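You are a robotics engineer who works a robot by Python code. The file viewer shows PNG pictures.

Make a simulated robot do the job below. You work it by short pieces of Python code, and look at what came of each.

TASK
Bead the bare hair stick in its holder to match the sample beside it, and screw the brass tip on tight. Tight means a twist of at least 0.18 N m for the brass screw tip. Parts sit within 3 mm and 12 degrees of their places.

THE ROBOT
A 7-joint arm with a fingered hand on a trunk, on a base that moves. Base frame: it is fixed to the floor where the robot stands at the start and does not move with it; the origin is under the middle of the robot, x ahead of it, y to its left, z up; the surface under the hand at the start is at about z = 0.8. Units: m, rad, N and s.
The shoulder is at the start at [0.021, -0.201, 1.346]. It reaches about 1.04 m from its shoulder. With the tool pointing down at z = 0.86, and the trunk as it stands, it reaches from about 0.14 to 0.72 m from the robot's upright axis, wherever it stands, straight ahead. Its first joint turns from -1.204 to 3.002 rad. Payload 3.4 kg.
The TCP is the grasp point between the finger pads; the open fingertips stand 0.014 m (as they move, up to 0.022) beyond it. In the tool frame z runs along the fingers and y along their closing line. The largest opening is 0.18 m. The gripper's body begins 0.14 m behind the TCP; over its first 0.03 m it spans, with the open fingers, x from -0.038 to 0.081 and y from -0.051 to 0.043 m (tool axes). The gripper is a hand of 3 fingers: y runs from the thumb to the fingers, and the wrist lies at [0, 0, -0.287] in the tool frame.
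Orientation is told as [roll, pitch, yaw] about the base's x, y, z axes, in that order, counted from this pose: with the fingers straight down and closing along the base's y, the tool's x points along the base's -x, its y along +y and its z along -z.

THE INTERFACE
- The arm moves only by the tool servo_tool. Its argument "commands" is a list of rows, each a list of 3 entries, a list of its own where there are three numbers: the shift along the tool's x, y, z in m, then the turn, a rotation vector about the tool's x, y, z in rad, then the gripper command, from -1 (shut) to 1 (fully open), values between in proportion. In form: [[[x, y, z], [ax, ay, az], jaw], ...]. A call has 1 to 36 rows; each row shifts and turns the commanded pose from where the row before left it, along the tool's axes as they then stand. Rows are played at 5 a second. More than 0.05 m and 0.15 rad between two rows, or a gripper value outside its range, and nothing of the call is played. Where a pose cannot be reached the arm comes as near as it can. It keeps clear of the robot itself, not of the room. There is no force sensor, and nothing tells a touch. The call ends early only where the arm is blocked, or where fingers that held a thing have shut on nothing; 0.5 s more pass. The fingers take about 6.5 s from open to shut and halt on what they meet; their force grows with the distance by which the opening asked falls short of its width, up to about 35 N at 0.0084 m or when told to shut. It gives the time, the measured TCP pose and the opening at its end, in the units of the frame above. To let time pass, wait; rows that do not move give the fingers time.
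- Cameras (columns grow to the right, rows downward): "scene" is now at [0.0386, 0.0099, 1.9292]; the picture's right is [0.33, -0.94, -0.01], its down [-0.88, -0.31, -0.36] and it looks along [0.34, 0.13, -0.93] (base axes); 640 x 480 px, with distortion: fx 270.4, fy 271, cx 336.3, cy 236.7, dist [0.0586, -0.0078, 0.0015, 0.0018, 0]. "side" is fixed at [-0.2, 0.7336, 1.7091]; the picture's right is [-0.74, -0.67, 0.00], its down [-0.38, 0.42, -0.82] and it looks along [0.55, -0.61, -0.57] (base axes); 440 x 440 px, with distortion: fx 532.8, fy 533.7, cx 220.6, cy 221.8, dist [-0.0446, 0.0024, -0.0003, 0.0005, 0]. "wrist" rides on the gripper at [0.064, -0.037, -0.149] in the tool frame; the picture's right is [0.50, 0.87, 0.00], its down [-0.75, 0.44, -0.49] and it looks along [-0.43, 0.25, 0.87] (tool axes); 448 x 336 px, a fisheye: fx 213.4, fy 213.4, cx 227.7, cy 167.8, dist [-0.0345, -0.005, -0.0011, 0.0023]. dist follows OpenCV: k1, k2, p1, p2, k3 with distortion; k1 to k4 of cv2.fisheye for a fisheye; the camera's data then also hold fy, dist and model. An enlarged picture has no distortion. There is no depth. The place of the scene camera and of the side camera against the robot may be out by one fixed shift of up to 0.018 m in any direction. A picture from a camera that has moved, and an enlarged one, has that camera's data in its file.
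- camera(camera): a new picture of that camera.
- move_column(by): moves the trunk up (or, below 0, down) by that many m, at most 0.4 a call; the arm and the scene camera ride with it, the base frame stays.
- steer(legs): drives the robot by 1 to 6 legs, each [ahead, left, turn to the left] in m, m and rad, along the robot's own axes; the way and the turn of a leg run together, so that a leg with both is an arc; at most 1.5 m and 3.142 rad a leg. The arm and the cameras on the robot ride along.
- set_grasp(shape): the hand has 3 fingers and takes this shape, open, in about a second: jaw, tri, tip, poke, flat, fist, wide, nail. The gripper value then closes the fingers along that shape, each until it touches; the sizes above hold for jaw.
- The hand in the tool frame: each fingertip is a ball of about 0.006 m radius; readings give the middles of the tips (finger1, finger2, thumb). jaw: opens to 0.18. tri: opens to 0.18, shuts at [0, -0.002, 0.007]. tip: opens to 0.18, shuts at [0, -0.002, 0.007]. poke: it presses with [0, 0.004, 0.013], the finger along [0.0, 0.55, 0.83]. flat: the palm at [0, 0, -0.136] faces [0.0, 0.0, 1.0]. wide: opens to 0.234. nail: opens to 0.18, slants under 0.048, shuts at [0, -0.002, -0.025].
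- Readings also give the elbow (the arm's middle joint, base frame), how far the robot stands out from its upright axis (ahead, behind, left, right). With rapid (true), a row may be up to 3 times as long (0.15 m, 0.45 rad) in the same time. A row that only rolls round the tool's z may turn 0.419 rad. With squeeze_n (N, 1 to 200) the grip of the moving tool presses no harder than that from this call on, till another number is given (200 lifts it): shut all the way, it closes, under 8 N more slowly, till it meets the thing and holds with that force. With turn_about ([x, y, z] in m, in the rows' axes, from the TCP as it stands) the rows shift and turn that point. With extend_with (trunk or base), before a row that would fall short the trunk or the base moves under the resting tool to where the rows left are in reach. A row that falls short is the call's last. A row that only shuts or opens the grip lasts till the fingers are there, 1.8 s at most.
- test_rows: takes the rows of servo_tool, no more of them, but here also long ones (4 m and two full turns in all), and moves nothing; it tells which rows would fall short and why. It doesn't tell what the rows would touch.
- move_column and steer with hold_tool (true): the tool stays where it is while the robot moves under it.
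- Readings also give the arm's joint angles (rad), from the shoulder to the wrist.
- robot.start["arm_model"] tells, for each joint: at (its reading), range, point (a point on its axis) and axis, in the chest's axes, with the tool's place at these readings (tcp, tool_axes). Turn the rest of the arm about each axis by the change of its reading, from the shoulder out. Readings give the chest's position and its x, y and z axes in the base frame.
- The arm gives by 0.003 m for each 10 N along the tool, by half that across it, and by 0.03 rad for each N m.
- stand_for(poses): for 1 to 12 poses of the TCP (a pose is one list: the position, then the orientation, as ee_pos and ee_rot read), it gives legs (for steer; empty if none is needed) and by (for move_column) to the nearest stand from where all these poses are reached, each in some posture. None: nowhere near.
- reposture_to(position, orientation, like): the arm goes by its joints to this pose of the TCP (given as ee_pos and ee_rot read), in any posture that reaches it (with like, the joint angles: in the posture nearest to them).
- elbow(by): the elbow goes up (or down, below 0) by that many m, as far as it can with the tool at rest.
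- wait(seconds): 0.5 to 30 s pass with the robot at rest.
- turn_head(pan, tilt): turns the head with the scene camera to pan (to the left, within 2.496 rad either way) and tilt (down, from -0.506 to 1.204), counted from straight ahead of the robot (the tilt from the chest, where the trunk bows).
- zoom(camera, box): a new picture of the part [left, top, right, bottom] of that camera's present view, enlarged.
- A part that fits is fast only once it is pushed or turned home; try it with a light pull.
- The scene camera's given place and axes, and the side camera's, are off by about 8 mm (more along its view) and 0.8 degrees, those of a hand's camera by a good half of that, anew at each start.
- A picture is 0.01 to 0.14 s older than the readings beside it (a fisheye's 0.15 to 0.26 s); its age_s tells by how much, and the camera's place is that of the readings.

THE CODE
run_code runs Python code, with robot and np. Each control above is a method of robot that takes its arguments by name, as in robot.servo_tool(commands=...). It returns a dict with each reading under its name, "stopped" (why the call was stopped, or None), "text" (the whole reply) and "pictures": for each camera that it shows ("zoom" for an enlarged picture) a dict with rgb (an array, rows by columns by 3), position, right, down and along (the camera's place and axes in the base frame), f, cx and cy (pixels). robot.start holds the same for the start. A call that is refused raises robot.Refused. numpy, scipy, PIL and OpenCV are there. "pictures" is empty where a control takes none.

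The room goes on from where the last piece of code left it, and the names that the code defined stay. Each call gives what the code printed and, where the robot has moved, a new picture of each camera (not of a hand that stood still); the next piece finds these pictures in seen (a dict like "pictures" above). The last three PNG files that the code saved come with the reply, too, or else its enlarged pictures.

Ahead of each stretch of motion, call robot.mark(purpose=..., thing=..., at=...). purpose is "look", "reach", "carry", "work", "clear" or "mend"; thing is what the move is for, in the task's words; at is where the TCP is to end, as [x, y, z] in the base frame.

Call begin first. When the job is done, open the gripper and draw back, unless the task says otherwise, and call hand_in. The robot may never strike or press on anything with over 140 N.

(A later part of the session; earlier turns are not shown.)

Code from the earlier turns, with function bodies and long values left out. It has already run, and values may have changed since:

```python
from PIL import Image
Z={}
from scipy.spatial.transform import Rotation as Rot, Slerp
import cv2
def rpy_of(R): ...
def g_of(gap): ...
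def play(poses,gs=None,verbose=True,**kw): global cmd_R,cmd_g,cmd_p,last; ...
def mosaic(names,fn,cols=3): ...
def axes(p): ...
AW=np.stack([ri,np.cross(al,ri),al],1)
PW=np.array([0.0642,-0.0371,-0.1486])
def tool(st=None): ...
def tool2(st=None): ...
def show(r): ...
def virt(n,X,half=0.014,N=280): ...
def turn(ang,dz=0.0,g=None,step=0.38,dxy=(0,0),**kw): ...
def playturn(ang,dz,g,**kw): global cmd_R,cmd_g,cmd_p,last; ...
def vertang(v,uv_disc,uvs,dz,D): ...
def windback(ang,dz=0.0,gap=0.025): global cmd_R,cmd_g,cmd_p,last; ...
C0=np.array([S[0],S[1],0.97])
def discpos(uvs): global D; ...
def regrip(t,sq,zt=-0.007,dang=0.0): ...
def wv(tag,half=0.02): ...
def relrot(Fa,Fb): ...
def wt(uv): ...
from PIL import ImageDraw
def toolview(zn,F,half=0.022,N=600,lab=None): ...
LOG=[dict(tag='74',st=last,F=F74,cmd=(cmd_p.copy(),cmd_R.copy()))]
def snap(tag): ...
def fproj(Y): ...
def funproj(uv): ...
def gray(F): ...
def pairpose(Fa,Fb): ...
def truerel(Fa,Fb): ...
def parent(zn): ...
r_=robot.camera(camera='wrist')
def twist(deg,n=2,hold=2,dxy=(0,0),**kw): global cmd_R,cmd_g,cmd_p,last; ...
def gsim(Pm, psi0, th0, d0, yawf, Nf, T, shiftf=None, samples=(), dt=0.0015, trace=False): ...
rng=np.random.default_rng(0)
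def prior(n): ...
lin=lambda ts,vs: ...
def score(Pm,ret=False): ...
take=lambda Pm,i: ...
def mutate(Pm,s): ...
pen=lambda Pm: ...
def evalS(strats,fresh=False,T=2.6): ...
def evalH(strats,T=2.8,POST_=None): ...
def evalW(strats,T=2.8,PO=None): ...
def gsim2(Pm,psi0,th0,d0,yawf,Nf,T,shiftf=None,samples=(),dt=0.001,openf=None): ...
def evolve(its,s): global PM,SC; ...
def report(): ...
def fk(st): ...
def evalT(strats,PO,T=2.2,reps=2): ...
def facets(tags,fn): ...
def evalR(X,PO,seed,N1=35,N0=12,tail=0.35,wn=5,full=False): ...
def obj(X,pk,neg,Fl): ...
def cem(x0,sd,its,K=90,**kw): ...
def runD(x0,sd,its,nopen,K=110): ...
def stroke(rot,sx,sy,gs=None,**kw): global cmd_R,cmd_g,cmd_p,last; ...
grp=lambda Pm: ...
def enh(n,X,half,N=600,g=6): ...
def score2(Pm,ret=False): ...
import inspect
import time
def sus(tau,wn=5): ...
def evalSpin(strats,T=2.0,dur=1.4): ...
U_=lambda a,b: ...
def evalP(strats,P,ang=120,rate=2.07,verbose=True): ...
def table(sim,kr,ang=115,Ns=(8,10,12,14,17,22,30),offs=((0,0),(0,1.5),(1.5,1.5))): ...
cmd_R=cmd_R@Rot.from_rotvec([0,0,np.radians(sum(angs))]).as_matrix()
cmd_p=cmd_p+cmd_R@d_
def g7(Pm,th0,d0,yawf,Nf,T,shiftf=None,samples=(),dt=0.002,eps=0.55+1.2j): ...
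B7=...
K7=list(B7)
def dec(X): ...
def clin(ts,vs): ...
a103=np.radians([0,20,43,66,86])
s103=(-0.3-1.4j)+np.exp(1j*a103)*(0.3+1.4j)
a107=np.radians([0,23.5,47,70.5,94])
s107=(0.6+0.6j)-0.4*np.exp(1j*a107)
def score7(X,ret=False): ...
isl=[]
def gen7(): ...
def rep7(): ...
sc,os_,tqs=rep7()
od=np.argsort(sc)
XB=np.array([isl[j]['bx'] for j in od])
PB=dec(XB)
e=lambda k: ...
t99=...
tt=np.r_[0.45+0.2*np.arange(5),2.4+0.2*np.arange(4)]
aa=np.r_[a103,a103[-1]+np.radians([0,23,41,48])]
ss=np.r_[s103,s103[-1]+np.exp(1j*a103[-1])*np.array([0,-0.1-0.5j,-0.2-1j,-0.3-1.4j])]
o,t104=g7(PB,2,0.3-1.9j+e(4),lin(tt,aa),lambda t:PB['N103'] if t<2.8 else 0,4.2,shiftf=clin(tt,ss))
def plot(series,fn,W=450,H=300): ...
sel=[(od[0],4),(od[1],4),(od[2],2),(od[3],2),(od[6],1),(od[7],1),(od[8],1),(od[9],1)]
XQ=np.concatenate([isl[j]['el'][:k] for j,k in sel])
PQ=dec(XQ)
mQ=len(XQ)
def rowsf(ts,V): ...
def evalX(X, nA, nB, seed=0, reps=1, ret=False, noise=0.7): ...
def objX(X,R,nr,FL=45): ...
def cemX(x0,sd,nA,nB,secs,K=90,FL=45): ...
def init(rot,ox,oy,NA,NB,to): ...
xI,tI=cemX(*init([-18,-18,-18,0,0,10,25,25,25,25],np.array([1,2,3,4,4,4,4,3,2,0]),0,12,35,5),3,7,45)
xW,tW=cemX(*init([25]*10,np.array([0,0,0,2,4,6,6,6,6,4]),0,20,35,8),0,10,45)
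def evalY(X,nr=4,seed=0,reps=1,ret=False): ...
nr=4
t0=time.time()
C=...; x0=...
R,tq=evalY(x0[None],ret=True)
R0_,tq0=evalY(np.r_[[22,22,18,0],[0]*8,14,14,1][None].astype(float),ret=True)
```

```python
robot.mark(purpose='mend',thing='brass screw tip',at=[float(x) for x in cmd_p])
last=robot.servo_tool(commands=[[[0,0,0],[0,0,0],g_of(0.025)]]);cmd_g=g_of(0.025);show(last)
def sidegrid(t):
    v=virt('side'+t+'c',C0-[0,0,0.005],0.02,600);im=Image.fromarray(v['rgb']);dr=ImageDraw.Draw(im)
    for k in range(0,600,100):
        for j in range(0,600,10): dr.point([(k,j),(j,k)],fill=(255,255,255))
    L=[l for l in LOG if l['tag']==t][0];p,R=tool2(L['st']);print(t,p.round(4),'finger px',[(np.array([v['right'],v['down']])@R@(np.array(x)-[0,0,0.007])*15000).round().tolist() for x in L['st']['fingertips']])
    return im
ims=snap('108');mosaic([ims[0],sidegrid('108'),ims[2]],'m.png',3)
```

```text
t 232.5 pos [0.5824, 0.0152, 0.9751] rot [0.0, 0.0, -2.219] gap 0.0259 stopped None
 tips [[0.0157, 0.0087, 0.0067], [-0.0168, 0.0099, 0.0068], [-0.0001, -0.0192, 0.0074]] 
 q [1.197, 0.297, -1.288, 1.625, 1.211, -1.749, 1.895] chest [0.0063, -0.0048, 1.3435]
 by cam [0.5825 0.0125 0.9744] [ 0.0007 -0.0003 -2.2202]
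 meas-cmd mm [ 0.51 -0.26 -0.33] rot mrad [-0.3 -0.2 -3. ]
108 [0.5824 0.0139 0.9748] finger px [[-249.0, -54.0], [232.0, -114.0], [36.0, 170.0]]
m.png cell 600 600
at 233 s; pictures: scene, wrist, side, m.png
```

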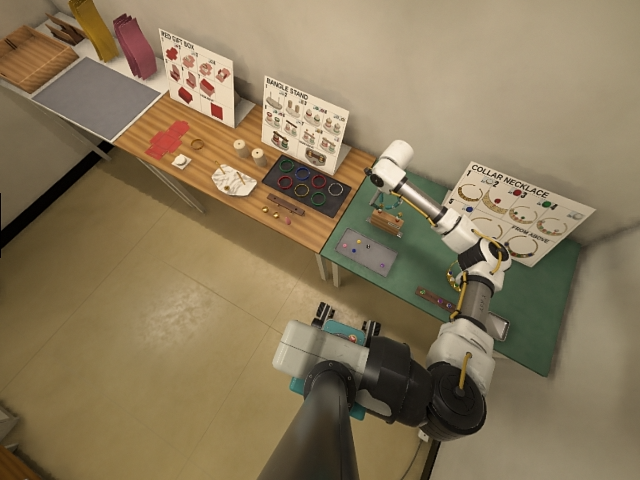

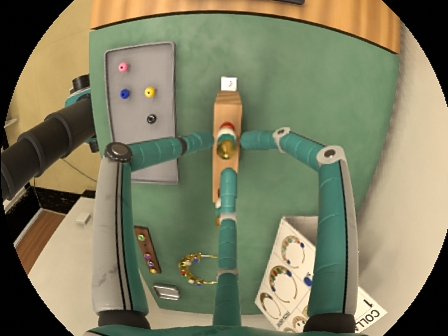

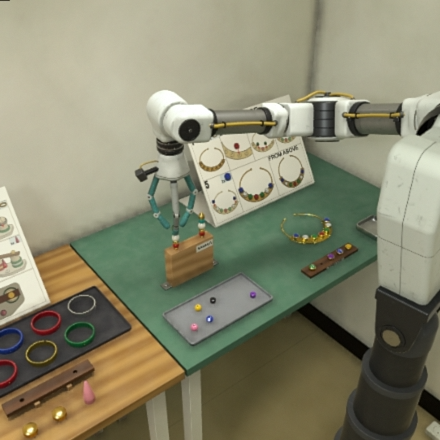

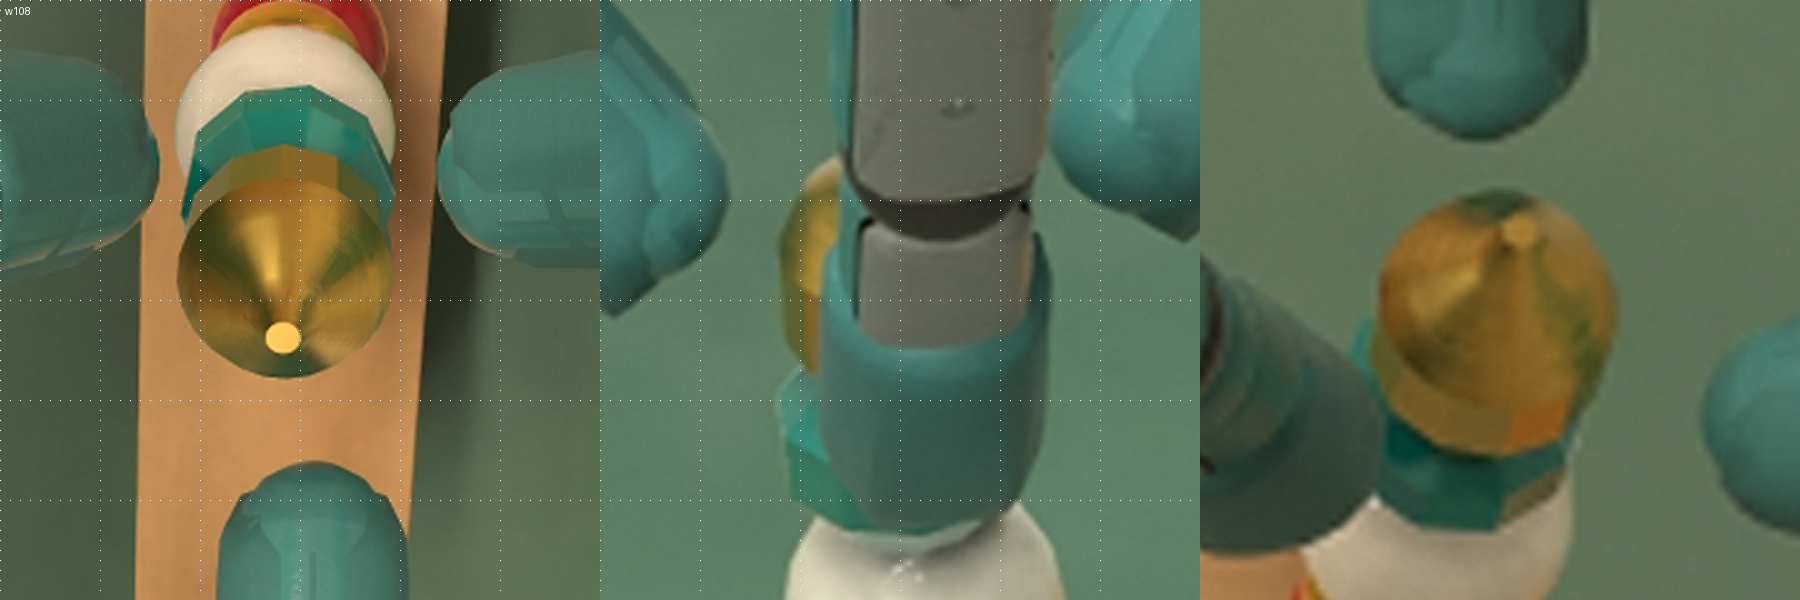

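```python
LG={l['tag']:l for l in LOG}
for L in LOG:
    st=L['st'];A=np.array(st['chest axes']);c=np.array(st['chest position']);rel=np.array([0.577,0.019,-0.372])
    p,R=tool2(st);pc,_=tool(st)
    print(L['tag'],'chest',c,'tcp by chest',np.round((c+A.T@rel-[0.5789,0.0164,0.968])*1000,1),'meas-cmd',np.round((p-L['cmd'][0])*1000,1),'base',st['robot x, y, heading'],A[0,1],A[0,2],A[1,2])
```

```text
74 chest [ 0.0056 -0.0026  1.3446] tcp by chest [0.8 0.9 0.1] meas-cmd [ 0.  -0.3  0. ] base [0.0027, 0.0016, -0.001] 0.0 -0.0078 0.0024
78 chest [ 0.0059 -0.0027  1.3447] tcp by chest [1.  0.8 0.1] meas-cmd [-0.9  0.3  0.2] base [0.0027, 0.0016, -0.001] 0.0 -0.008 0.0024
79 chest [ 0.0056 -0.0027  1.3458] tcp by chest [0.8 0.7 1.4] meas-cmd [ 0.6 -0.3 -0.7] base [0.0027, 0.0016, -0.001] 0.0001 -0.0077 0.0021
82 chest [ 0.0067 -0.0037  1.3466] tcp by chest [ 1.7 -0.4  1.8] meas-cmd [0.8 0.5 0.7] base [0.0028, 0.0016, -0.001] 0.0 -0.0083 0.0019
83 chest [ 0.0055 -0.0004  1.3457] tcp by chest [0.8 2.8 1.4] meas-cmd [-2.9  2.2 -1.1] base [0.0027, 0.0016, -0.001] 0.0001 -0.0075 0.0014
84 chest [ 0.0045 -0.0022  1.3463] tcp by chest [0.1 0.9 2.4] meas-cmd [-4.4  1.1 -1.4] base [0.0026, 0.0016, -0.001] 0.0 -0.0068 0.0014
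85 chest [ 0.0045 -0.0022  1.3463] tcp by chest [0.1 0.9 2.4] meas-cmd [-4.4  1.1 -1.4] base [0.0026, 0.0016, -0.001] 0.0 -0.0068 0.0014
86 chest [ 0.0046 -0.0019  1.3463] tcp by chest [0.1 1.2 2.3] meas-cmd [-3.   2.9 -0.4] base [0.0027, 0.0016, -0.001] 0.0001 -0.0069 0.0012
87 chest [ 0.005  -0.0022  1.3457] tcp by chest [0.2 1.3 1.3] meas-cmd [-0.5 -0.7 -0.7] base [0.0027, 0.0015, -0.001] 0.0 -0.0077 0.0023
88 chest [ 0.0052 -0.0022  1.3458] tcp by chest [0.4 1.3 1.3] meas-cmd [-0.9 -0.1 -0.6] base [0.0027, 0.0016, -0.001] 0.0 -0.0079 0.0024
89 chest [ 0.0051 -0.0024  1.3458] tcp by chest [0.3 1.1 1.3] meas-cmd [ 0.   0.2 -0.4] base [0.0027, 0.0016, -0.001] 0.0 -0.0078 0.0025
90 chest [ 0.0051 -0.0022  1.3453] tcp by chest [0.3 1.3 0.8] meas-cmd [-0.6  0.4  0.1] base [0.0027, 0.0016, -0.001] 0.0 -0.0079 0.0024
91 chest [ 0.0051 -0.002   1.3453] tcp by chest [0.3 1.4 0.8] meas-cmd [-0.5  0.6  0.3] base [0.0027, 0.0016, -0.001] 0.0 -0.0078 0.0022
92 chest [0.0044 0.0014 1.3461] tcp by chest [-0.3  3.6  1.8] meas-cmd [-0.7  7.   2.7] base [0.0027, 0.0015, -0.001] 0.0 -0.0075 -0.001
93 chest [ 0.0073 -0.0028  1.3459] tcp by chest [2.5 0.7 1.5] meas-cmd [0.7 1.6 1.8] base [0.0027, 0.0017, -0.001] 0.0 -0.0077 0.0025
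95 chest [ 0.004  -0.0046  1.3461] tcp by chest [-0.4 -1.   2.3] meas-cmd [-3.2 -1.5 -0.1] base [0.0026, 0.0016, -0.001] 0.0 -0.0067 0.0028
96 chest [ 0.0056 -0.0029  1.3468] tcp by chest [0.8 0.6 2.4] meas-cmd [-1.2 -1.2 -0.8] base [0.0027, 0.0016, -0.001] 0.0 -0.0077 0.0025
97 chest [ 0.0056 -0.0029  1.3463] tcp by chest [0.8 0.6 1.8] meas-cmd [2.2 0.5 0.2] base [0.0027, 0.0016, -0.001] 0.0 -0.0078 0.0025
98 chest [ 0.0059 -0.0025  1.3458] tcp by chest [1.1 1.  1.3] meas-cmd [-0.9 -0.3 -1.8] base [0.0027, 0.0016, -0.001] 0.0 -0.0079 0.0025
99 chest [ 0.0049 -0.0036  1.3449] tcp by chest [ 0.1 -0.1  0.4] meas-cmd [-0.3 -2.1  1.1] base [0.0028, 0.0016, -0.001] 0.0 -0.0078 0.0025
100 chest [ 0.0049 -0.0036  1.3449] tcp by chest [ 0.1 -0.1  0.4] meas-cmd [-0.3 -2.1  1.1] base [0.0028, 0.0016, -0.001] 0.0 -0.0078 0.0025
101 chest [ 0.0049 -0.0035  1.3449] tcp by chest [ 0.  -0.   0.3] meas-cmd [-0.7 -1.5 -0.9] base [0.0027, 0.0016, -0.001] 0.0 -0.008 0.0024
102 chest [ 0.0049 -0.0035  1.3448] tcp by chest [ 0.1 -0.   0.3] meas-cmd [1.2 0.9 0.1] base [0.0027, 0.0016, -0.001] 0.0 -0.0079 0.0024
103 chest [ 0.0043 -0.0051  1.3443] tcp by chest [ 0.1 -1.1  0.7] meas-cmd [-6.1 -0.1 -1.3] base [0.0026, 0.0015, -0.001] 0.0 -0.0063 0.0037
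104 chest [ 0.006  -0.0039  1.3448] tcp by chest [ 1.1 -0.4  0.2] meas-cmd [-1.4  0.7  0.2] base [0.0027, 0.0016, -0.001] 0.0 -0.008 0.0024
105 chest [ 0.0062 -0.0049  1.3456] tcp by chest [ 1.4 -1.3  1.1] meas-cmd [ 0.2  3.4 -1.3] base [0.0027, 0.0016, -0.001] 0.0001 -0.0079 0.0024
106 chest [ 0.0063 -0.0051  1.3456] tcp by chest [ 1.5 -1.6  1.1] meas-cmd [-0.2  1.6 -0.5] base [0.0027, 0.0016, -0.001] 0.0 -0.0079 0.0025
107 chest [ 0.0073 -0.0004  1.3438] tcp by chest [ 2.   2.4 -1.4] meas-cmd [ 1.9  5.6 -0.5] base [0.0028, 0.0018, -0.001] 0.0003 -0.009 0.0002
108 chest [ 0.0063 -0.0048  1.3435] tcp by chest [ 1.4 -1.3 -1.1] meas-cmd [ 0.5 -0.3 -0.3] base [0.0026, 0.0016, -0.001] 0.0 -0.0081 0.0025
at 233 s; pictures: none, as the robot has not moved
```

```python
G8=inspect.getsource(g7).replace('def g7(','def g8(').replace('eps=0.55+1.2j','eps=0.55+1.2j,yaw0=-127')
G8=G8.replace("    out={};tq=[]","    wx=np.complex64(-np.exp(1j*np.radians(yaw0)));kx=f('kx');dff=f('dff');nx=[1,2,0];pv=[2,0,1];pdot=rad*0j\n    out={};tq=[]")
G8=G8.replace("vh=(Fs-ka*(h-h0-sh-eps*(E-1)))/ca","dh=(h-h0-sh-eps*(E-1))/wx;vh=(Fs-(kx*dh.real+J*ka*dh.imag)*wx)/ca")
G8=G8.replace("        vr=(Fq.real-push)/cj","        pp=(rad+J*lat)*UUc;dd=pp-pp[nx];dd=dd-0.2*np.maximum((dd*UUc[nx].conj()).real,0)*UUc[nx]-0.2*np.minimum((dd*UUc.conj()).real,0)*UUc;ad=np.abs(dd)+1e-3;ff=10*np.maximum(dff-ad,0)*dd/ad;Fq=Fq+(ff-ff[pv])*UUc.conj()\n        vr=(Fq.real-push)/cj")
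G8=G8.replace("np.maximum(tg-np.clip(gI*er/kr,-rel,vm)*dt,amin))","np.maximum(tg-np.clip(gI*er/kr,-rel,vm)*dt,amin))").replace("np.abs(Fs)/ka*6.7]","np.abs(dh)*6.7]").replace("tq.append((tau,np.abs(Fs),-lat[0],-lat[1]))","tq.append((tau,np.abs(Fs),-lat[0],-lat[1],(rad-q.real).min(0),rad.min(0)))")
exec(G8)
B7old=dict(B7);K7old=list(K7)
B8=dict(B7);B8.update(kl=(0.6,2.8,1),ka=(2.8,4.4,0),amin=(-25,2,0),gI=(0.5,60,1),ca=(0.15,2,1),l0=(0.6,2.6,0),tilt=(-0.04,0.05,0),ns=(0.45,1.4,1),rel=(1,120,1))
B8={**{k:v for k,v in B8.items() if k[0] not in 'xy'},'kx':(4.3,6.5,0),'dff':(5,10,0),**{k:v for k,v in B8.items() if k[0] in 'xy'}}
def enc(P): return np.clip(np.stack([(np.log(P[k]/a)/np.log(b/a) if lg else (P[k]-a)/(b-a)) if k in P else np.full(len(P['kl']),0.5) for k,(a,b,lg) in B8.items()],1),0,1)
olds=[dec(I['m'][None]) for I in isl];isl7=isl
B7=B8;K7=list(B8);D7=len(K7);imu=K7.index('mu')
sh99=np.array([0,-0.5,1,3.5,5.5,7.5,8.5])+1j*np.array([0,2.5,2.5,1.5,0.8,0.2,-0.6])
def score7(X,ret=False):
    Pm=dec(X);rs=[];os_=[];tqs=[];e=lambda k:Pm['x%d'%k]+1j*Pm['y%d'%k]
    def add(r,ob,sg):
        o,tq=r;tqs.append(tq);m=np.stack([o[k] for k in sorted(o)],1);os_.append(m);rs.append(((m-np.array(ob))/np.array(sg)).reshape(len(m),-1));return m
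    s=[0.5,0.4,0.8,3,1.5,1.5,1.5,4]
    m=add(g8(Pm,-2,-0.3+0.5j+e(1),lin([0.7,1.1,3.2,4.0],np.radians([0,22,22,117])),lambda t:12 if t<3.2 else 17,5.0,samples=(0.6,1.85,2.85,4.95),shiftf=lambda t:(-4.2-0.5j)*np.exp(0.384j)*np.clip((t-3.2)/0.6,0,1),yaw0=-56),[[0.6,0,-0.4,-2,12.3,13.2,10.5,1],[2.1,2.0,0.3,2.2,11.8,11,10.7,1],[1.5,1.45,0.2,2.2,11.5,11,10.7,2],[9.5,-8.8,1.3,0,0.7,2.5,8.1,43]],[s,s,s,[1.5,2,2,9,2,2,1.5,8]])
    rs.append(((m[:,2]-m[:,1])[:,:2]+0.57)/0.15)
    add(g8(Pm,2.5,-1.0-0.3j+e(2),lin([0.9,2.3],[0,np.radians(35)]),lambda t:28,2.65,samples=(0.7,2.6),yaw0=-137),[[0.7,1.9,-1.2,-4,11,11,11,3],[3.4,4.3,-2.2,7,9,11,11,8]],[1,1,1.5,8,3,3,2,8])
    add(g8(Pm,1.5,-0.5+1.5j+e(3),lin([0.9,1.1,1.3,1.5,3.6,3.8,4.0],np.radians([0,5,15,20,20,25.7,49.5])),lambda t:35 if t<2.3 else 0 if t<2.6 else Pm['N82'] if t<3.5 else 30,5.1,samples=(0.7,1.85,3.05,4.45,5.05),yaw0=-142),[[0.3,0.2,-0.9,-6,11.8,13.1,9,2],[4.3,5.3,-0.4,-5,10,11.2,8.5,5],[0.2,-0.3,-1.9,7,10.4,14.1,10,8],[8.7,12.8,4,-6,0.3,7,7,22],[10.4,12.3,5.5,-6,-0.5,6,7.3,30]],[[0.6,0.6,1,9,1.5,1.5,1.5,5],[0.8,0.8,1.2,9,1.5,1.5,1.5,5],[1,1,1.5,9,1.5,1.5,1.5,6],[1.2,1.2,2,9,2,2,1.5,8],[1.2,1.2,1.5,9,2,2,1.5,6]])
    tt=0.45+0.2*np.arange(5)
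    add(g8(Pm,2,0.3-1.9j+e(4),lin(tt,a103),lambda t:Pm['N103'],1.9,samples=(1.85,),shiftf=clin(tt,s103),yaw0=-57),[[12.5,11.9,7.5,0,-0.4,2.2,8.9,37]],[1.2,1,1.2,9,2,2,1.5,7])
    tt=0.7+0.2*np.arange(5)
    add(g8(Pm,2,0.2-0.4j+e(5),lin(tt,a107),lambda t:14,2.15,samples=(2.1,),shiftf=clin(tt,s107),yaw0=-33.5),[[3.6,8.3,-7.5,3,0.9,-2.4,8.5,35]],[1.2,1,1.2,9,2,2,1.5,7])
    tt=0.5+0.2*np.arange(7)
    add(g8(Pm,0,1.0+0.5j,lin(tt,np.radians([0,-22,-43,-57,-47,-24,-6])),lambda t:12 if t<0.55 else 35,2.2,samples=(2.15,),shiftf=clin(tt,sh99),yaw0=-104),[[-10.7,-11.6,-9,0,-20,-15,-12,3]],[2.5,2.5,3,20,12,12,12,20])
    R_=np.nan_to_num(np.concatenate(rs,1),nan=50,posinf=50,neginf=50);sc=(4*np.log1p(R_**2/4)).sum(1)+(((X[:,-10:]-0.5)*2.4/0.6)**2).sum(1)
    return (sc,os_,tqs) if ret else sc
isl=[]
for j,mu_ in [(0,0.33),(1,0.45),(7,0.45),(2,0.6),(8,0.6),(3,0.8),(9,0.8),(4,1.0),(1,0.8),(2,1.0)]:
    isl.append(dict(u=np.log(mu_/0.25)/np.log(1.6/0.25),m=enc(olds[j])[0],C=np.eye(D7)*0.015,bs=1e9,bx=None))
nI=len(isl)
def rep7():
    X=np.array([I['bx'] for I in isl]);sc,os_,tqs=score7(X,True);P=dec(X)
    for j in np.argsort(sc): print(j,round(sc[j],1),' '.join('%s=%.2f'%(k,P[k][j]) for k in K7[:-10]),'| pk',[int(sus(t[:,0])[j]) for t in tqs])
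    return sc,os_,tqs
t0=time.time();g_=0
while time.time()-t0<100: gen7();g_+=1
print(g_,[round(I['bs']) for I in isl])
```

```text
30 [96, 90, 95, 94, 95, 127, 123, 145, 134, 142]
at 233 s; pictures: none, as the robot has not moved
```

```python
t0=time.time();g_=0
while time.time()-t0<100: gen7();g_+=1
print(g_,[round(I['bs']) for I in isl])
```

```text
31 [83, 79, 81, 85, 85, 116, 107, 126, 126, 127]
at 233 s; pictures: none, as the robot has not moved
```

```python
t0=time.time();g_=0
while time.time()-t0<100: gen7();g_+=1
sc,os_,tqs=rep7();od=np.argsort(sc)
for o in os_: print(np.round(o[od[0]],1))
plot([(n_,t[:,:,od]) for n_,t in zip(['92','slow','83','103','107','99'],tqs)],'p.png')
```

```text
2 76.3 kl=1.41 kr=3.04 mu=0.45 cf=3.25 cj=0.05 ns=0.93 gI=30.65 amin=-1.84 mix=0.02 rel=41.87 rb=4.48 tilt=-0.04 vm=37.90 cm=0.98 tap=0.22 ka=2.81 ca=0.20 l0=2.11 ks=27.48 ts=0.96 gam=0.90 t0=3.54 N82=12.00 N103=30.85 kx=5.26 dff=6.24 | pk [79, 9, 51, 81, 71, 127]
1 76.4 kl=1.52 kr=3.16 mu=0.45 cf=3.78 cj=0.07 ns=1.02 gI=24.97 amin=-2.53 mix=0.05 rel=44.94 rb=4.61 tilt=-0.04 vm=22.53 cm=0.99 tap=0.12 ka=2.80 ca=0.18 l0=1.82 ks=40.02 ts=0.95 gam=0.91 t0=4.72 N82=14.79 N103=31.76 kx=5.67 dff=6.55 | pk [94, 10, 52, 83, 77, 145]
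0 78.3 kl=1.33 kr=3.61 mu=0.33 cf=4.31 cj=0.05 ns=0.72 gI=54.23 amin=-0.85 mix=0.00 rel=25.37 rb=4.38 tilt=-0.03 vm=45.06 cm=0.67 tap=0.22 ka=2.80 ca=0.17 l0=1.90 ks=32.71 ts=0.99 gam=0.91 t0=5.79 N82=14.80 N103=33.32 kx=5.78 dff=5.93 | pk [71, 16, 36, 85, 57, 107]
4 80.6 kl=1.45 kr=3.83 mu=0.60 cf=3.46 cj=0.05 ns=0.98 gI=51.64 amin=-1.33 mix=0.08 rel=39.05 rb=4.30 tilt=-0.04 vm=34.10 cm=0.99 tap=0.23 ka=2.86 ca=0.15 l0=1.73 ks=38.17 ts=0.95 gam=0.88 t0=4.72 N82=14.22 N103=34.78 kx=5.72 dff=5.74 | pk [123, 11, 45, 63, 82, 193]
3 81.3 kl=1.37 kr=3.21 mu=0.60 cf=3.11 cj=0.05 ns=0.91 gI=48.57 amin=-2.73 mix=0.13 rel=41.44 rb=4.27 tilt=-0.03 vm=27.28 cm=0.99 tap=0.15 ka=2.84 ca=0.21 l0=2.16 ks=34.80 ts=0.99 gam=0.79 t0=4.88 N82=12.56 N103=32.27 kx=5.42 dff=5.20 | pk [112, 8, 50, 79, 89, 190]
6 97.4 kl=1.34 kr=3.56 mu=0.80 cf=1.90 cj=0.06 ns=0.82 gI=34.64 amin=-2.07 mix=0.32 rel=57.38 rb=3.95 tilt=-0.03 vm=10.73 cm=1.00 tap=0.29 ka=2.86 ca=0.34 l0=2.26 ks=35.63 ts=1.59 gam=0.93 t0=3.13 N82=28.89 N103=31.38 kx=5.74 dff=5.33 | pk [147, 8, 53, 67, 109, 249]
9 103.0 kl=1.53 kr=5.28 mu=1.00 cf=1.63 cj=0.09 ns=1.20 gI=57.16 amin=-1.30 mix=0.00 rel=120.00 rb=4.42 tilt=-0.04 vm=11.62 cm=0.91 tap=0.32 ka=3.23 ca=0.20 l0=2.45 ks=38.43 ts=0.97 gam=0.90 t0=3.00 N82=21.72 N103=33.45 kx=6.25 dff=7.34 | pk [103, 3, 57, 48, 135, 336]
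5 111.8 kl=1.52 kr=4.60 mu=0.80 cf=4.03 cj=0.06 ns=1.05 gI=45.11 amin=-1.85 mix=0.60 rel=47.68 rb=4.19 tilt=-0.03 vm=10.89 cm=1.00 tap=0.19 ka=2.90 ca=0.36 l0=1.66 ks=44.18 ts=0.97 gam=0.14 t0=4.14 N82=28.93 N103=32.16 kx=4.94 dff=5.87 | pk [200, 7, 51, 92, 121, 276]
7 117.4 kl=1.19 kr=4.14 mu=1.00 cf=1.49 cj=0.06 ns=0.75 gI=43.93 amin=-1.54 mix=0.92 rel=70.84 rb=3.92 tilt=-0.04 vm=10.74 cm=1.00 tap=0.24 ka=3.29 ca=0.22 l0=1.52 ks=30.38 ts=1.42 gam=0.96 t0=3.09 N82=23.02 N103=34.54 kx=4.69 dff=6.10 | pk [142, 24, 53, 94, 118, 319]
8 120.7 kl=1.46 kr=5.37 mu=0.80 cf=2.82 cj=0.06 ns=0.96 gI=31.87 amin=-1.47 mix=0.88 rel=6.57 rb=3.81 tilt=-0.02 vm=8.92 cm=0.99 tap=0.25 ka=2.82 ca=0.26 l0=1.59 ks=33.15 ts=0.90 gam=0.93 t0=3.27 N82=12.00 N103=35.00 kx=4.53 dff=5.79 | pk [167, 24, 26, 119, 108, 229]
[[-0.   0.1 -0.3 -2.1 11.8 12.3 10.8  0. ]
 [ 2.2  1.9  0.3  3.2 11.9 11.8 10.7  1.2]
 [ 1.8  1.5 -0.1  2.5 11.7 12.2 10.7  1.2]
 [11.  11.6  1.  -0.1  1.3  3.7  9.7 33.5]]
[[-0.2  0.6 -1.3  1.8  9.4 11.5 11.   0.2]
 [ 4.   6.7 -1.5  1.9  8.2  9.1 10.7  1.4]]
[[ 0.   0.5 -1.3  0.6  9.5 11.9  9.1  0.3]
 [ 4.1  4.5 -0.2 -2.8  9.3 10.7  8.7  2.1]
 [ 1.9  2.1 -1.7  1.5 10.1 13.3 10.6  0.6]
 [ 9.5 11.   3.5 -0.8  0.6  7.5  6.2 17.5]
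 [ 9.8 11.8  5.1 -0.3  0.1  6.2  5.5 22.7]]
[[12.3 13.7  6.7  0.1 -0.8  0.6  5.9 32.8]]
[[ 3.9  8.4 -7.3  0.   1.8 -0.7  6.8 34. ]]
[[ -3.4 -10.6 -10.8  -0.    3.   -0.8   1.   17.9]]
p.png cell 450 300
at 233 s; pictures: p.png
```

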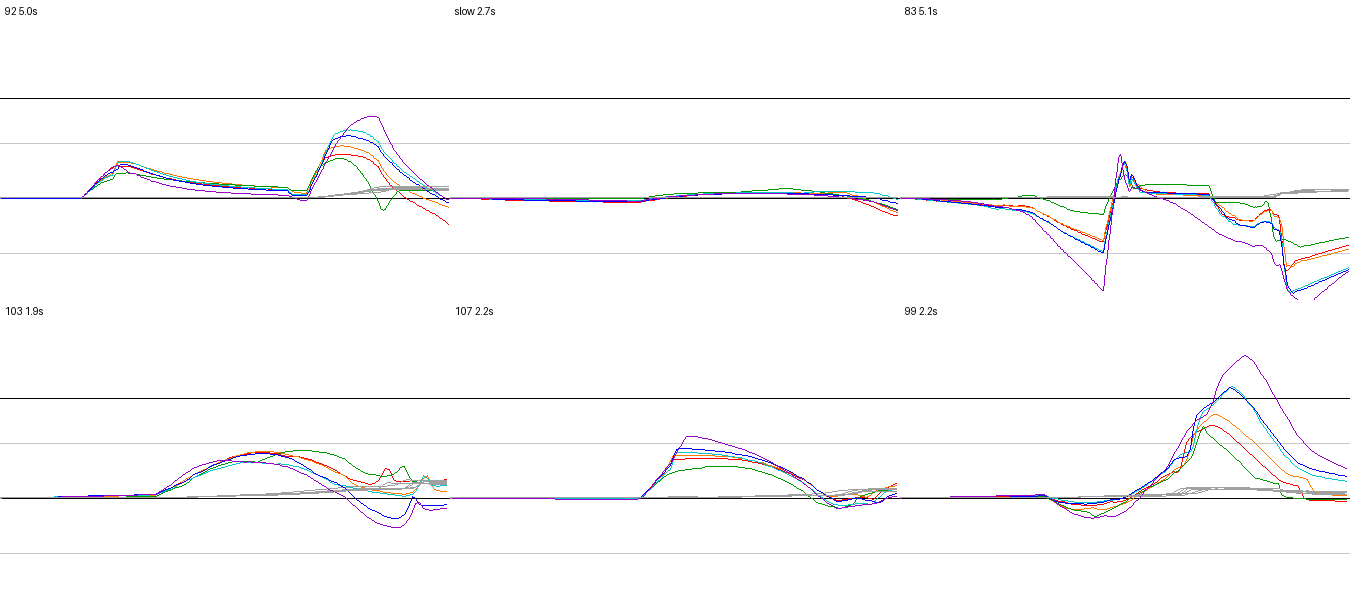

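```python
sel=[(2,4),(1,4),(0,2),(4,2),(3,2),(6,1),(9,1)]
XQ=np.concatenate([isl[j]['el'][:k] for j,k in sel]);PQ=dec(XQ);mQ=len(XQ)
PQ['amin']=PQ['amin'].copy();PQ['amin'][1::2]=-20;PQ['tilt']=PQ['tilt']*np.tile([1,1,0,-0.5],4)
def evalX(X,nA,nB,seed=0,reps=1,ret=False,noise=0.7):
    nr=nA+nB;K=len(X);m_=mQ*reps;A=np.repeat(X,m_,0);Pm=take(PQ,np.tile(np.arange(mQ),K*reps));r_=np.random.default_rng(seed)
    e=np.tile(r_.normal(0,noise,m_)+1j*r_.normal(0,noise,m_),K)
    ang=np.radians(np.cumsum(A[:,:nr],1)).T;of=(A[:,nr:2*nr]+1j*A[:,2*nr:3*nr]).T*np.exp(1j*ang);z=ang[:1]*0
    tB=0.5+0.2*nA+(0.65 if nA else 0)
    ts=np.r_[0.5+0.2*np.arange(nA+1),tB+1e-6+0.2*np.arange(nB+1)]
    ex=lambda V:np.concatenate([z,V[:nA],V[nA-1:nA] if nA else z,V[nA:]])
    jit=np.tile(r_.normal(0,0.08,m_),K)
    NA,NB,to=A[:,-3],A[:,-2],tB+0.2*np.round(A[:,-1])+0.15+jit
    o,tq=g8(Pm,2,e,rowsf(ts,ex(ang)),lambda t:np.where(t<tB+0.15+jit,NA,np.where(t<to,NB,0)),ts[-1]+0.9,shiftf=rowsf(ts,ex(of)),eps=0,samples=(tB-0.05,))
    tau=tq[:,0];pk=sus(np.where(tq[:,5]>1,tau,np.minimum(tau,tau*0.7)),9);ip=tau.argmax(0);aft=np.where(np.arange(len(tau))[:,None]>ip,tau,0).min(0)
    R=[x.reshape(K,m_) for x in (pk,aft,tau.min(0),tq[:,1].max(0),tq[:,5].min(0))]
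    return (R,tq,o) if ret else R
def objX(X,R,nr,FL=42):
    pk,aft,neg,F,rm=R
    sm=sum((np.diff(np.c_[X[:,:1]*0,X[:,i*nr:(i+1)*nr]],axis=1)**2).sum(1)*w for i,w in ((0,0.002),(1,0.04),(2,0.04)))+0.3*(X[:,2*nr-1]**2+X[:,3*nr-1]**2)
    return (np.minimum(pk,230)+0.25*np.minimum(pk,300)-np.maximum(-aft-50,0)-0.5*np.maximum(-neg-90,0)-4*np.maximum(F-FL,0)-4*np.maximum(-rm-2,0)).mean(1)-sm
def cemX(x0,sd,nA,nB,secs,K=90,FL=42):
    nr=nA+nB;t0=time.time();i=0;C=np.diag(sd**2)
    while time.time()-t0<secs:
        X=rng.multivariate_normal(x0,C,K);X[:,:nr]=np.clip(X[:,:nr],-24,24);X[:,-3:-1]=np.clip(X[:,-3:-1],8,35);X[:,-1]=np.clip(X[:,-1],0,nB-1)
        with np.errstate(all='ignore'): J=np.nan_to_num(objX(X,evalX(X,nA,nB,i),nr,FL),nan=-999)
        el=X[np.argsort(-J)[:18]];d=el-x0;C=0.87*C+0.13*d.T@d/len(d);x0=el.mean(0);i+=1
    R,tq,o=evalX(x0[None],nA,nB,999,4,True);pk,aft,neg,F,rm=R
    print(i,'its rot',np.round(x0[:nr]),'\n ox',np.round(x0[nr:2*nr],1),'\n oy',np.round(x0[2*nr:3*nr],1),'N,open',np.round(x0[-3:],1),'\n pk by model',np.median(pk.reshape(4,mQ),0).round(),'P',(pk>180).mean(),'aft',np.percentile(aft,[10,50]).round(),'neg',np.percentile(neg,[10,50]).round(),'F',np.percentile(F,[50,90]).round(),'rm',np.percentile(rm,[10,50]).round(1),'mid',[np.median(v,0).round(1) for v in o.values()])
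    return x0,tq
xI,tI=cemX(*init([-18,-18,-18,0,0,10,20,20,20,20],np.array([1,2,3,6,9,12,12,8,4,0]),0,10,35,5),3,7,50)
xJ,tJ=cemX(*init([-18,-18,-18,0,0,10,20,20,20,20],np.array([1,2,3,6,9,12,12,8,4,0]),0,12,35,8),0,10,45)
plot([('iris2',tI[:,:,::3]),('iris1',tJ[:,:,::3])],'p.png')
```

```text
60 its rot [-11. -17.  -8.  -3.  -6.   3.  13.  18.   3.  18.] 
 ox [-2.2 -4.5 -1.4  6.7 10.8 13.5 11.1  8.5  6.   1.1] 
 oy [-1.3 -3.2 -2.3  0.7  0.6  0.5 -3.2 -3.1 -2.4 -0.4] N,open [11.1 34.6  4.9] 
 pk by model [160. 174. 146. 168. 189. 151. 153. 171.  86. 105. 248. 221. 195. 237. 263. 287.] P 0.421875 aft [-68. -15.] neg [-89. -57.] F [24. 27.] rm [-2.   7.2] mid [array([-3.8, -2.8,  1. , -1.4, 11.9, 10.6, 10.5,  2.3], dtype=float32)]
65 its rot [-21.  -4.  -7. -11.  -8.  13.  21.  18.  16.  18.] 
 ox [-11.5  -4.9   6.9  13.2  14.8  13.9  11.5   8.3   5.9   2.8] 
 oy [-5.2 -0.1  1.5  2.9  3.6  2.3  2.  -1.   0.9  0.1] N,open [ 8.7 34.5  7.1] 
 pk by model [162. 171. 172. 170. 205. 186. 181. 192.  75.  93. 238. 201. 183. 220. 243. 337.] P 0.625 aft [-65. -29.] neg [-108.  -67.] F [26. 28.] rm [-4.8  5.1] mid [array([-0. ,  0. ,  0. ,  2. , 11.6, 11.8, 11.5,  0.1], dtype=float32)]
p.png cell 450 300
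at 233 s; pictures: p.png
```

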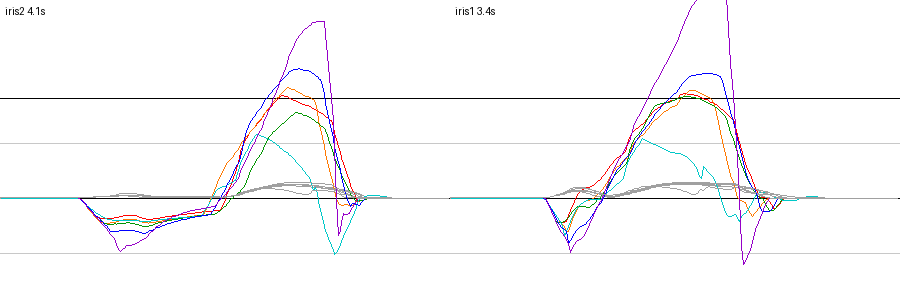

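```python
T3=np.array([0.5813,0.0163,cmd_p[2]]);print(cmd_p,rpy_of(cmd_R))
R0_=cmd_R.copy()
def tp(deg,ox,oy,up): 
    R=R0_@Rot.from_rotvec([0,0,np.radians(deg)]).as_matrix();return (T3+R@np.array([ox,oy,-up])/1000,R)
P_=[tp(8,-1.4,2,0),tp(16.5,-1.1,2.5,0),tp(25,-0.8,3,0),tp(33,-0.6,4,0),tp(36,-0.5,7,0.1),tp(36,-0.5,12,0.7),tp(36,-0.5,17,1.4),tp(36,-0.5,22,2.1),tp(36,-0.5,25,2.5)]
robot.mark(purpose='work',thing='brass screw tip',at=[float(x) for x in P_[-1][0]])
play(P_,g_of(0.025),squeeze_n=200)
def load(st=None,ref='108'):
    st=st or last;A=np.array(st['chest axes']);A0=np.array(LG[ref]['st']['chest axes']);print('tilt x,y (1e-4)',round((A[0,2]+0.0079)*1e4),round((A[1,2]-0.00245)*1e4),'yaw',A[0,1],'chest d',np.round((np.array(st['chest position'])-LG[ref]['st']['chest position'])*1000,1),'pos-cmd',np.round((np.array(st['ee_pos'])-cmd_p)*1000,1))
load()
ims=snap('109');mosaic([ims[0],sidegrid('109'),ims[2]],'m.png',3)
```

```text
[0.5819 0.0141 0.9751] [ 0.      0.     -2.2166]
t 234.9 pos [0.5856, -0.0005, 0.9781] rot [-0.001, -0.004, -2.844] gap 0.0281 stopped None
 tips [[0.0157, 0.0087, 0.0067], [-0.0168, 0.0089, 0.0065], [0.0003, -0.0271, 0.0089]] 
 q [1.147, 0.316, -1.208, 1.637, 1.171, -1.799, 2.471] chest [0.0052, 0.0002, 1.3442]
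 by cam [ 0.5855 -0.0021  0.9779] [-0.0036 -0.0048 -2.8419]
 meas-cmd mm [-2.59  6.45  0.39] rot mrad [0.9 4.9 1.9]
tilt x,y (1e-4) 3 -28 yaw 0.0002 chest d [-1.1  5.   0.7] pos-cmd [-2.5  7.3  0.5]
109 [ 0.5855 -0.0013  0.978 ] finger px [[-143.0, -130.0], [284.0, -14.0], [-199.0, 236.0]]
m.png cell 600 600
at 235 s; pictures: scene, wrist, side, m.png
```

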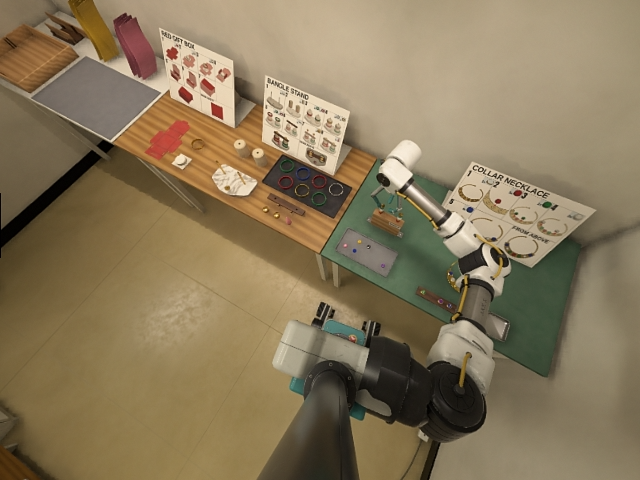

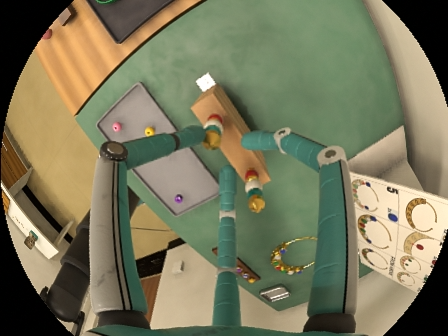

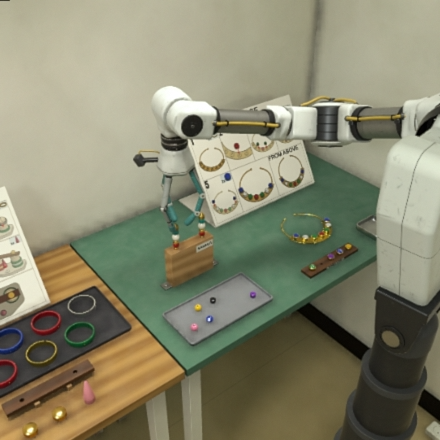

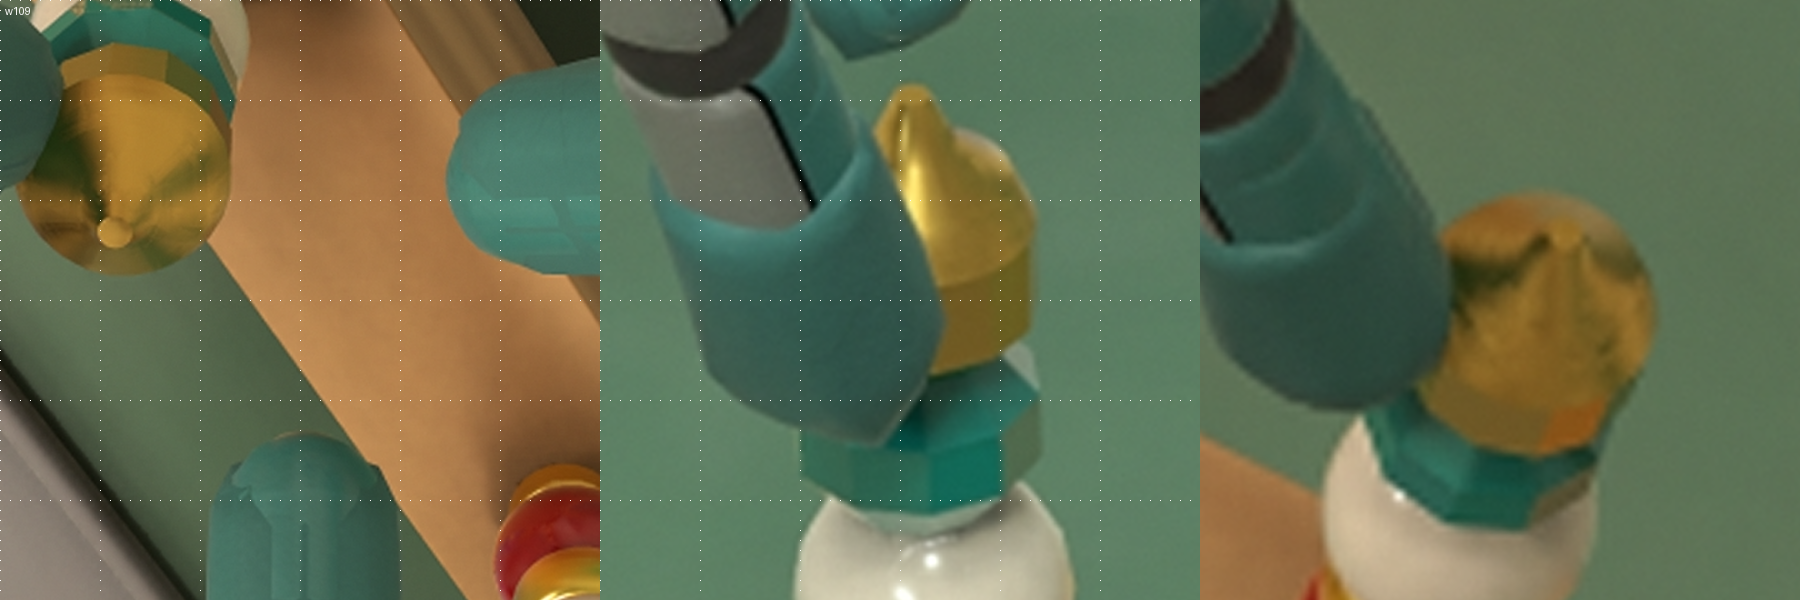

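```python
P_=[tp(44,1.5,26,2.3),tp(52.5,3.5,27,2.1),tp(61,5,28,2.0),tp(69.5,6,28,2.0)]
robot.mark(purpose='work',thing='brass screw tip',at=[float(x) for x in P_[-1][0]])
play(P_,g_of(0.025));load()
ims=snap('110')
def tv2(t,cen=(0,-0.02,0.007),half=0.022,N=600):
    F=LG[t]['F'];c=Z['w'+t+'c'];A=axes(F);R=Rot.from_matrix(A@AW.T).as_matrix()
    uu,vv=np.meshgrid(np.arange(N),np.arange(N));pts=np.stack([cen[0]+(uu-N/2)/N*2*half,cen[1]+(vv-N/2)/N*2*half,uu*0+cen[2]],-1)
    dirs=(pts-PW)@R.T;z=dirs@np.array(c['along']);mx=c['cx']+c['f']*(dirs@np.array(c['right']))/z;my=c['cy']+c['f']*(dirs@np.array(c['down']))/z
    im=Image.fromarray(cv2.remap(np.asarray(c['rgb']).astype('uint8'),mx.astype('float32'),my.astype('float32'),cv2.INTER_CUBIC));dr=ImageDraw.Draw(im)
    for k in range(0,N,100):
        for j in range(0,N,10): dr.point([(k,j),(j,k)],fill=(255,255,255))
    dr.text((5,5),t+' x right, y down',fill=(255,255,255));return im
LG={l['tag']:l for l in LOG}
mosaic([tv2('109',(0,-0.02,0.0065)),sidegrid('109'),Image.fromarray(virt('scene109c',C0,0.02,600)['rgb']),tv2('110',(0,-0.02,0.006)),sidegrid('110'),ims[2]],'m.png',3)
```

```text
t 236.3 pos [0.5792, -0.0005, 0.9838] rot [-0.02, -0.001, 2.852] gap 0.0277 stopped None
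 tips [[0.0157, 0.0087, 0.0067], [-0.0168, 0.0089, 0.0065], [0.001, -0.0199, 0.0077]] 
 q [1.026, 0.279, -1.044, 1.67, 1.049, -1.909, 3.012] chest [0.006, 0.0031, 1.3465]
 by cam [ 0.5793 -0.0025  0.9835] [-0.0224 -0.0022  2.8522]
 meas-cmd mm [ 0.16 10.73  6.57] rot mrad [20.8 -4.5 -1.5]
tilt x,y (1e-4) 6 -49 yaw 0.0 chest d [-0.3  7.9  3. ] pos-cmd [ 0.1 11.8  6.7]
109 [ 0.5855 -0.0013  0.978 ] finger px [[-143.0, -130.0], [284.0, -14.0], [-199.0, 236.0]]
110 [ 0.5793 -0.0015  0.9837] finger px [[7.0, -158.0], [234.0, 82.0], [-272.0, 86.0]]
m.png cell 600 600
at 236 s; pictures: scene, wrist, side, m.png
```

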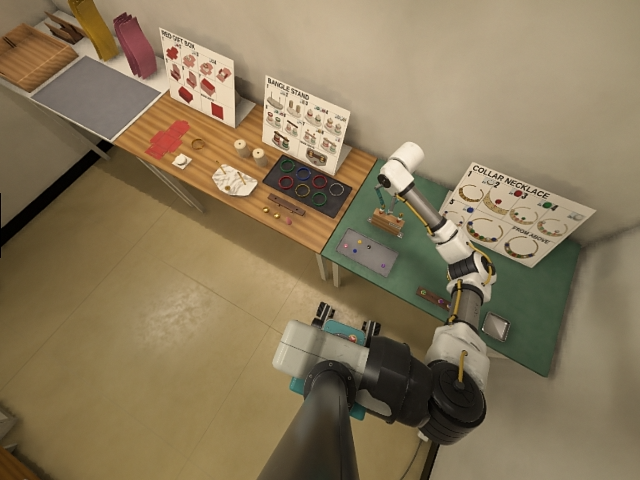

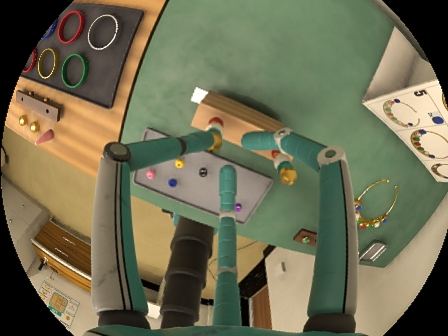

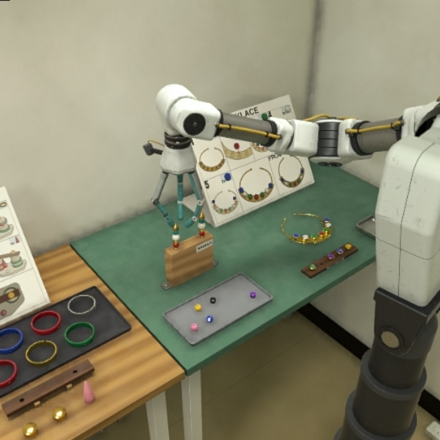

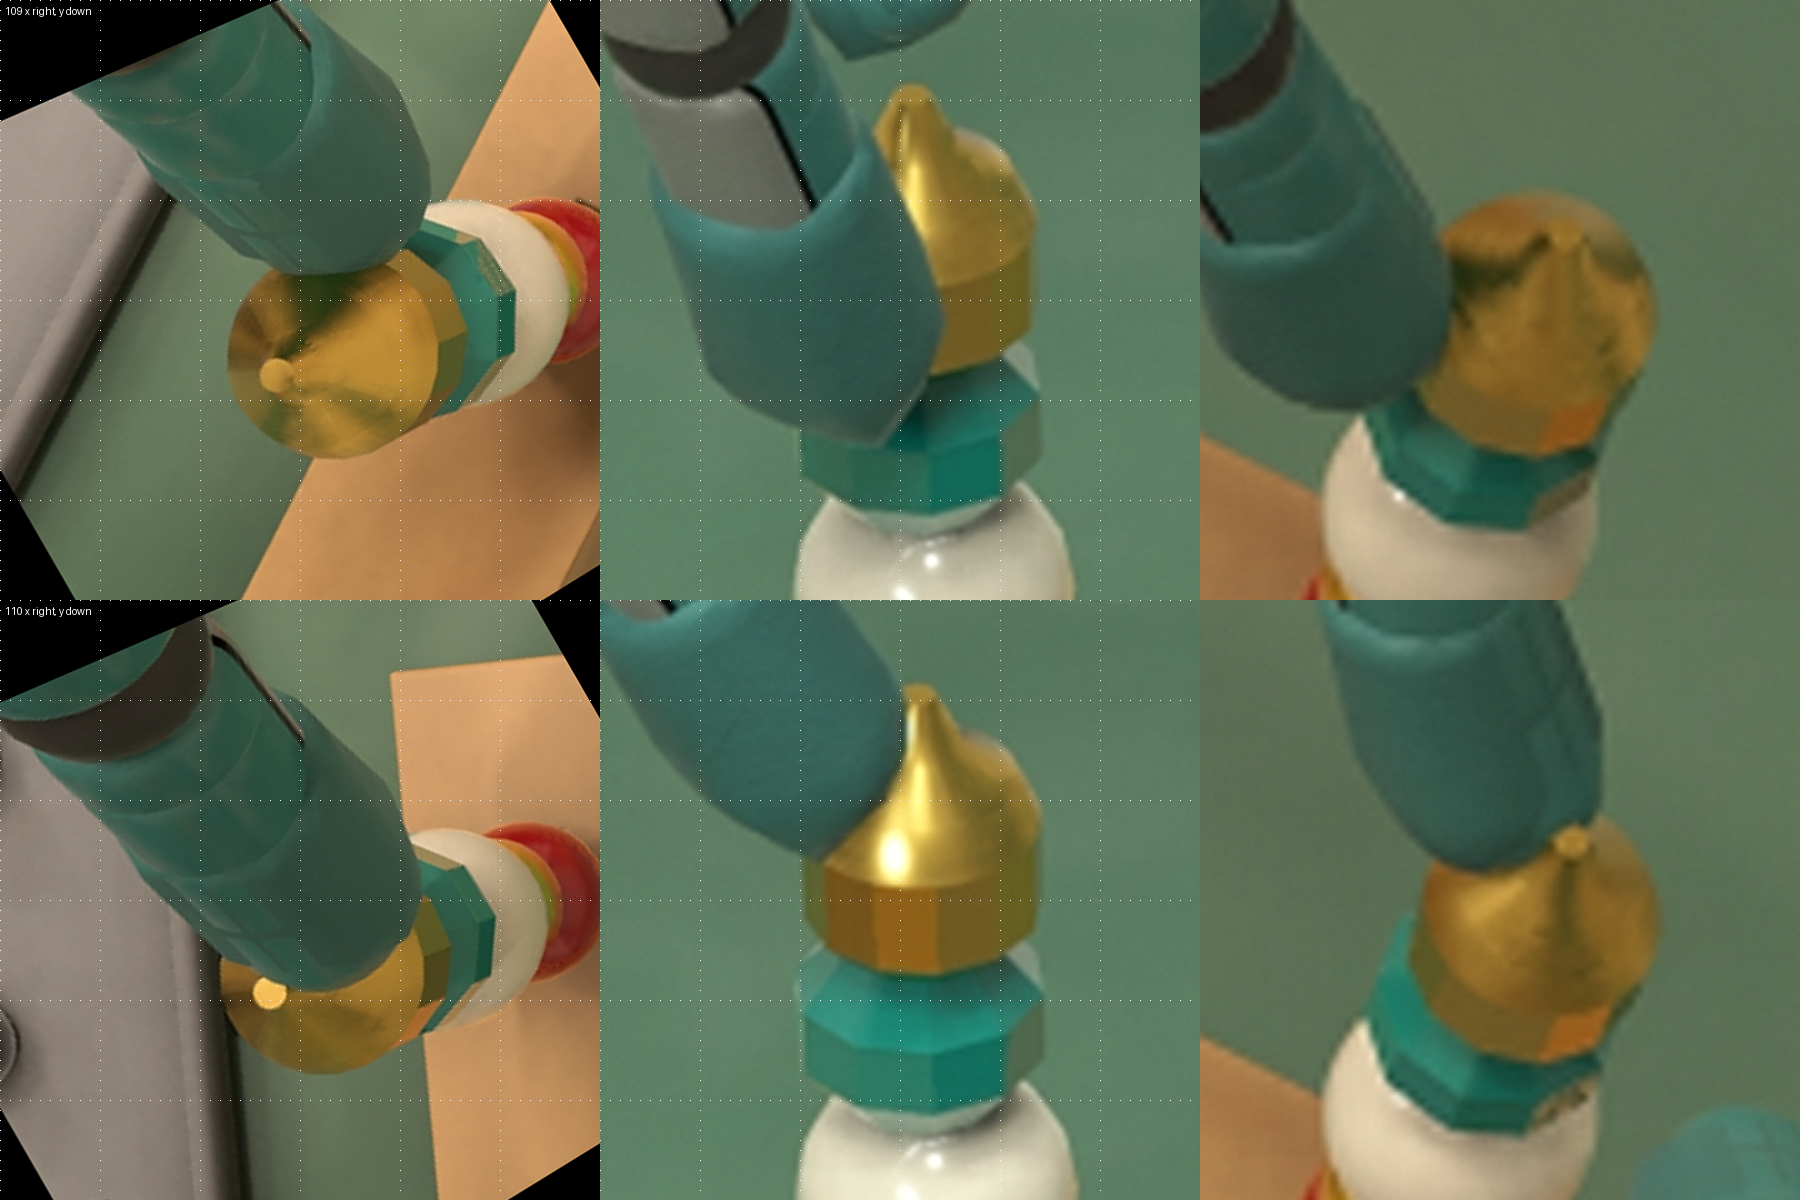

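```python
P_=[tp(67,4.5,21,1.6),tp(61,2.5,13,1.0),tp(53,1,6,0),tp(44.5,0.5,2.5,-1.2),tp(36,0.5,2,-1.9),tp(29,0.5,4,-1.9),tp(26,0.5,9,-1.8),tp(26,0.5,15,-1.5),tp(26,0.5,21,-1.2),tp(26,0.5,26,-0.9),tp(26,0.5,30,-0.8),tp(26,0.5,33,-0.8),tp(26,0.5,34,-0.8)]
robot.mark(purpose='mend',thing='brass screw tip',at=[float(x) for x in P_[-1][0]])
play(P_,g_of(0.025));load()
ims=snap('111');LG={l['tag']:l for l in LOG}
mosaic([tv2('111',(0,-0.02,0.004)),sidegrid('111'),ims[2]],'m.png',3)
```

```text
t 239.5 pos [0.5942, -0.0005, 0.975] rot [-0.013, 0.001, -2.667] gap 0.0295 stopped None
 tips [[0.0157, 0.0087, 0.0067], [-0.0168, 0.0089, 0.0065], [0.0, -0.028, 0.0091]] 
 q [1.152, 0.318, -1.213, 1.607, 1.176, -1.773, 2.272] chest [0.0057, 0.0036, 1.3465]
 by cam [ 0.5935 -0.0016  0.9747] [-0.012   0.0017 -2.6713]
 meas-cmd mm [-3.33 12.74  0.53] rot mrad [11.7  4.5  1.2]
tilt x,y (1e-4) 7 -52 yaw 0.0002 chest d [-0.6  8.4  3. ] pos-cmd [-3.  13.3  0.7]
111 [ 0.5939 -0.001   0.9748] finger px [[-180.0, -113.0], [281.0, -41.0], [-135.0, 258.0]]
m.png cell 600 600
at 239 s; pictures: scene, wrist, side, m.png
```

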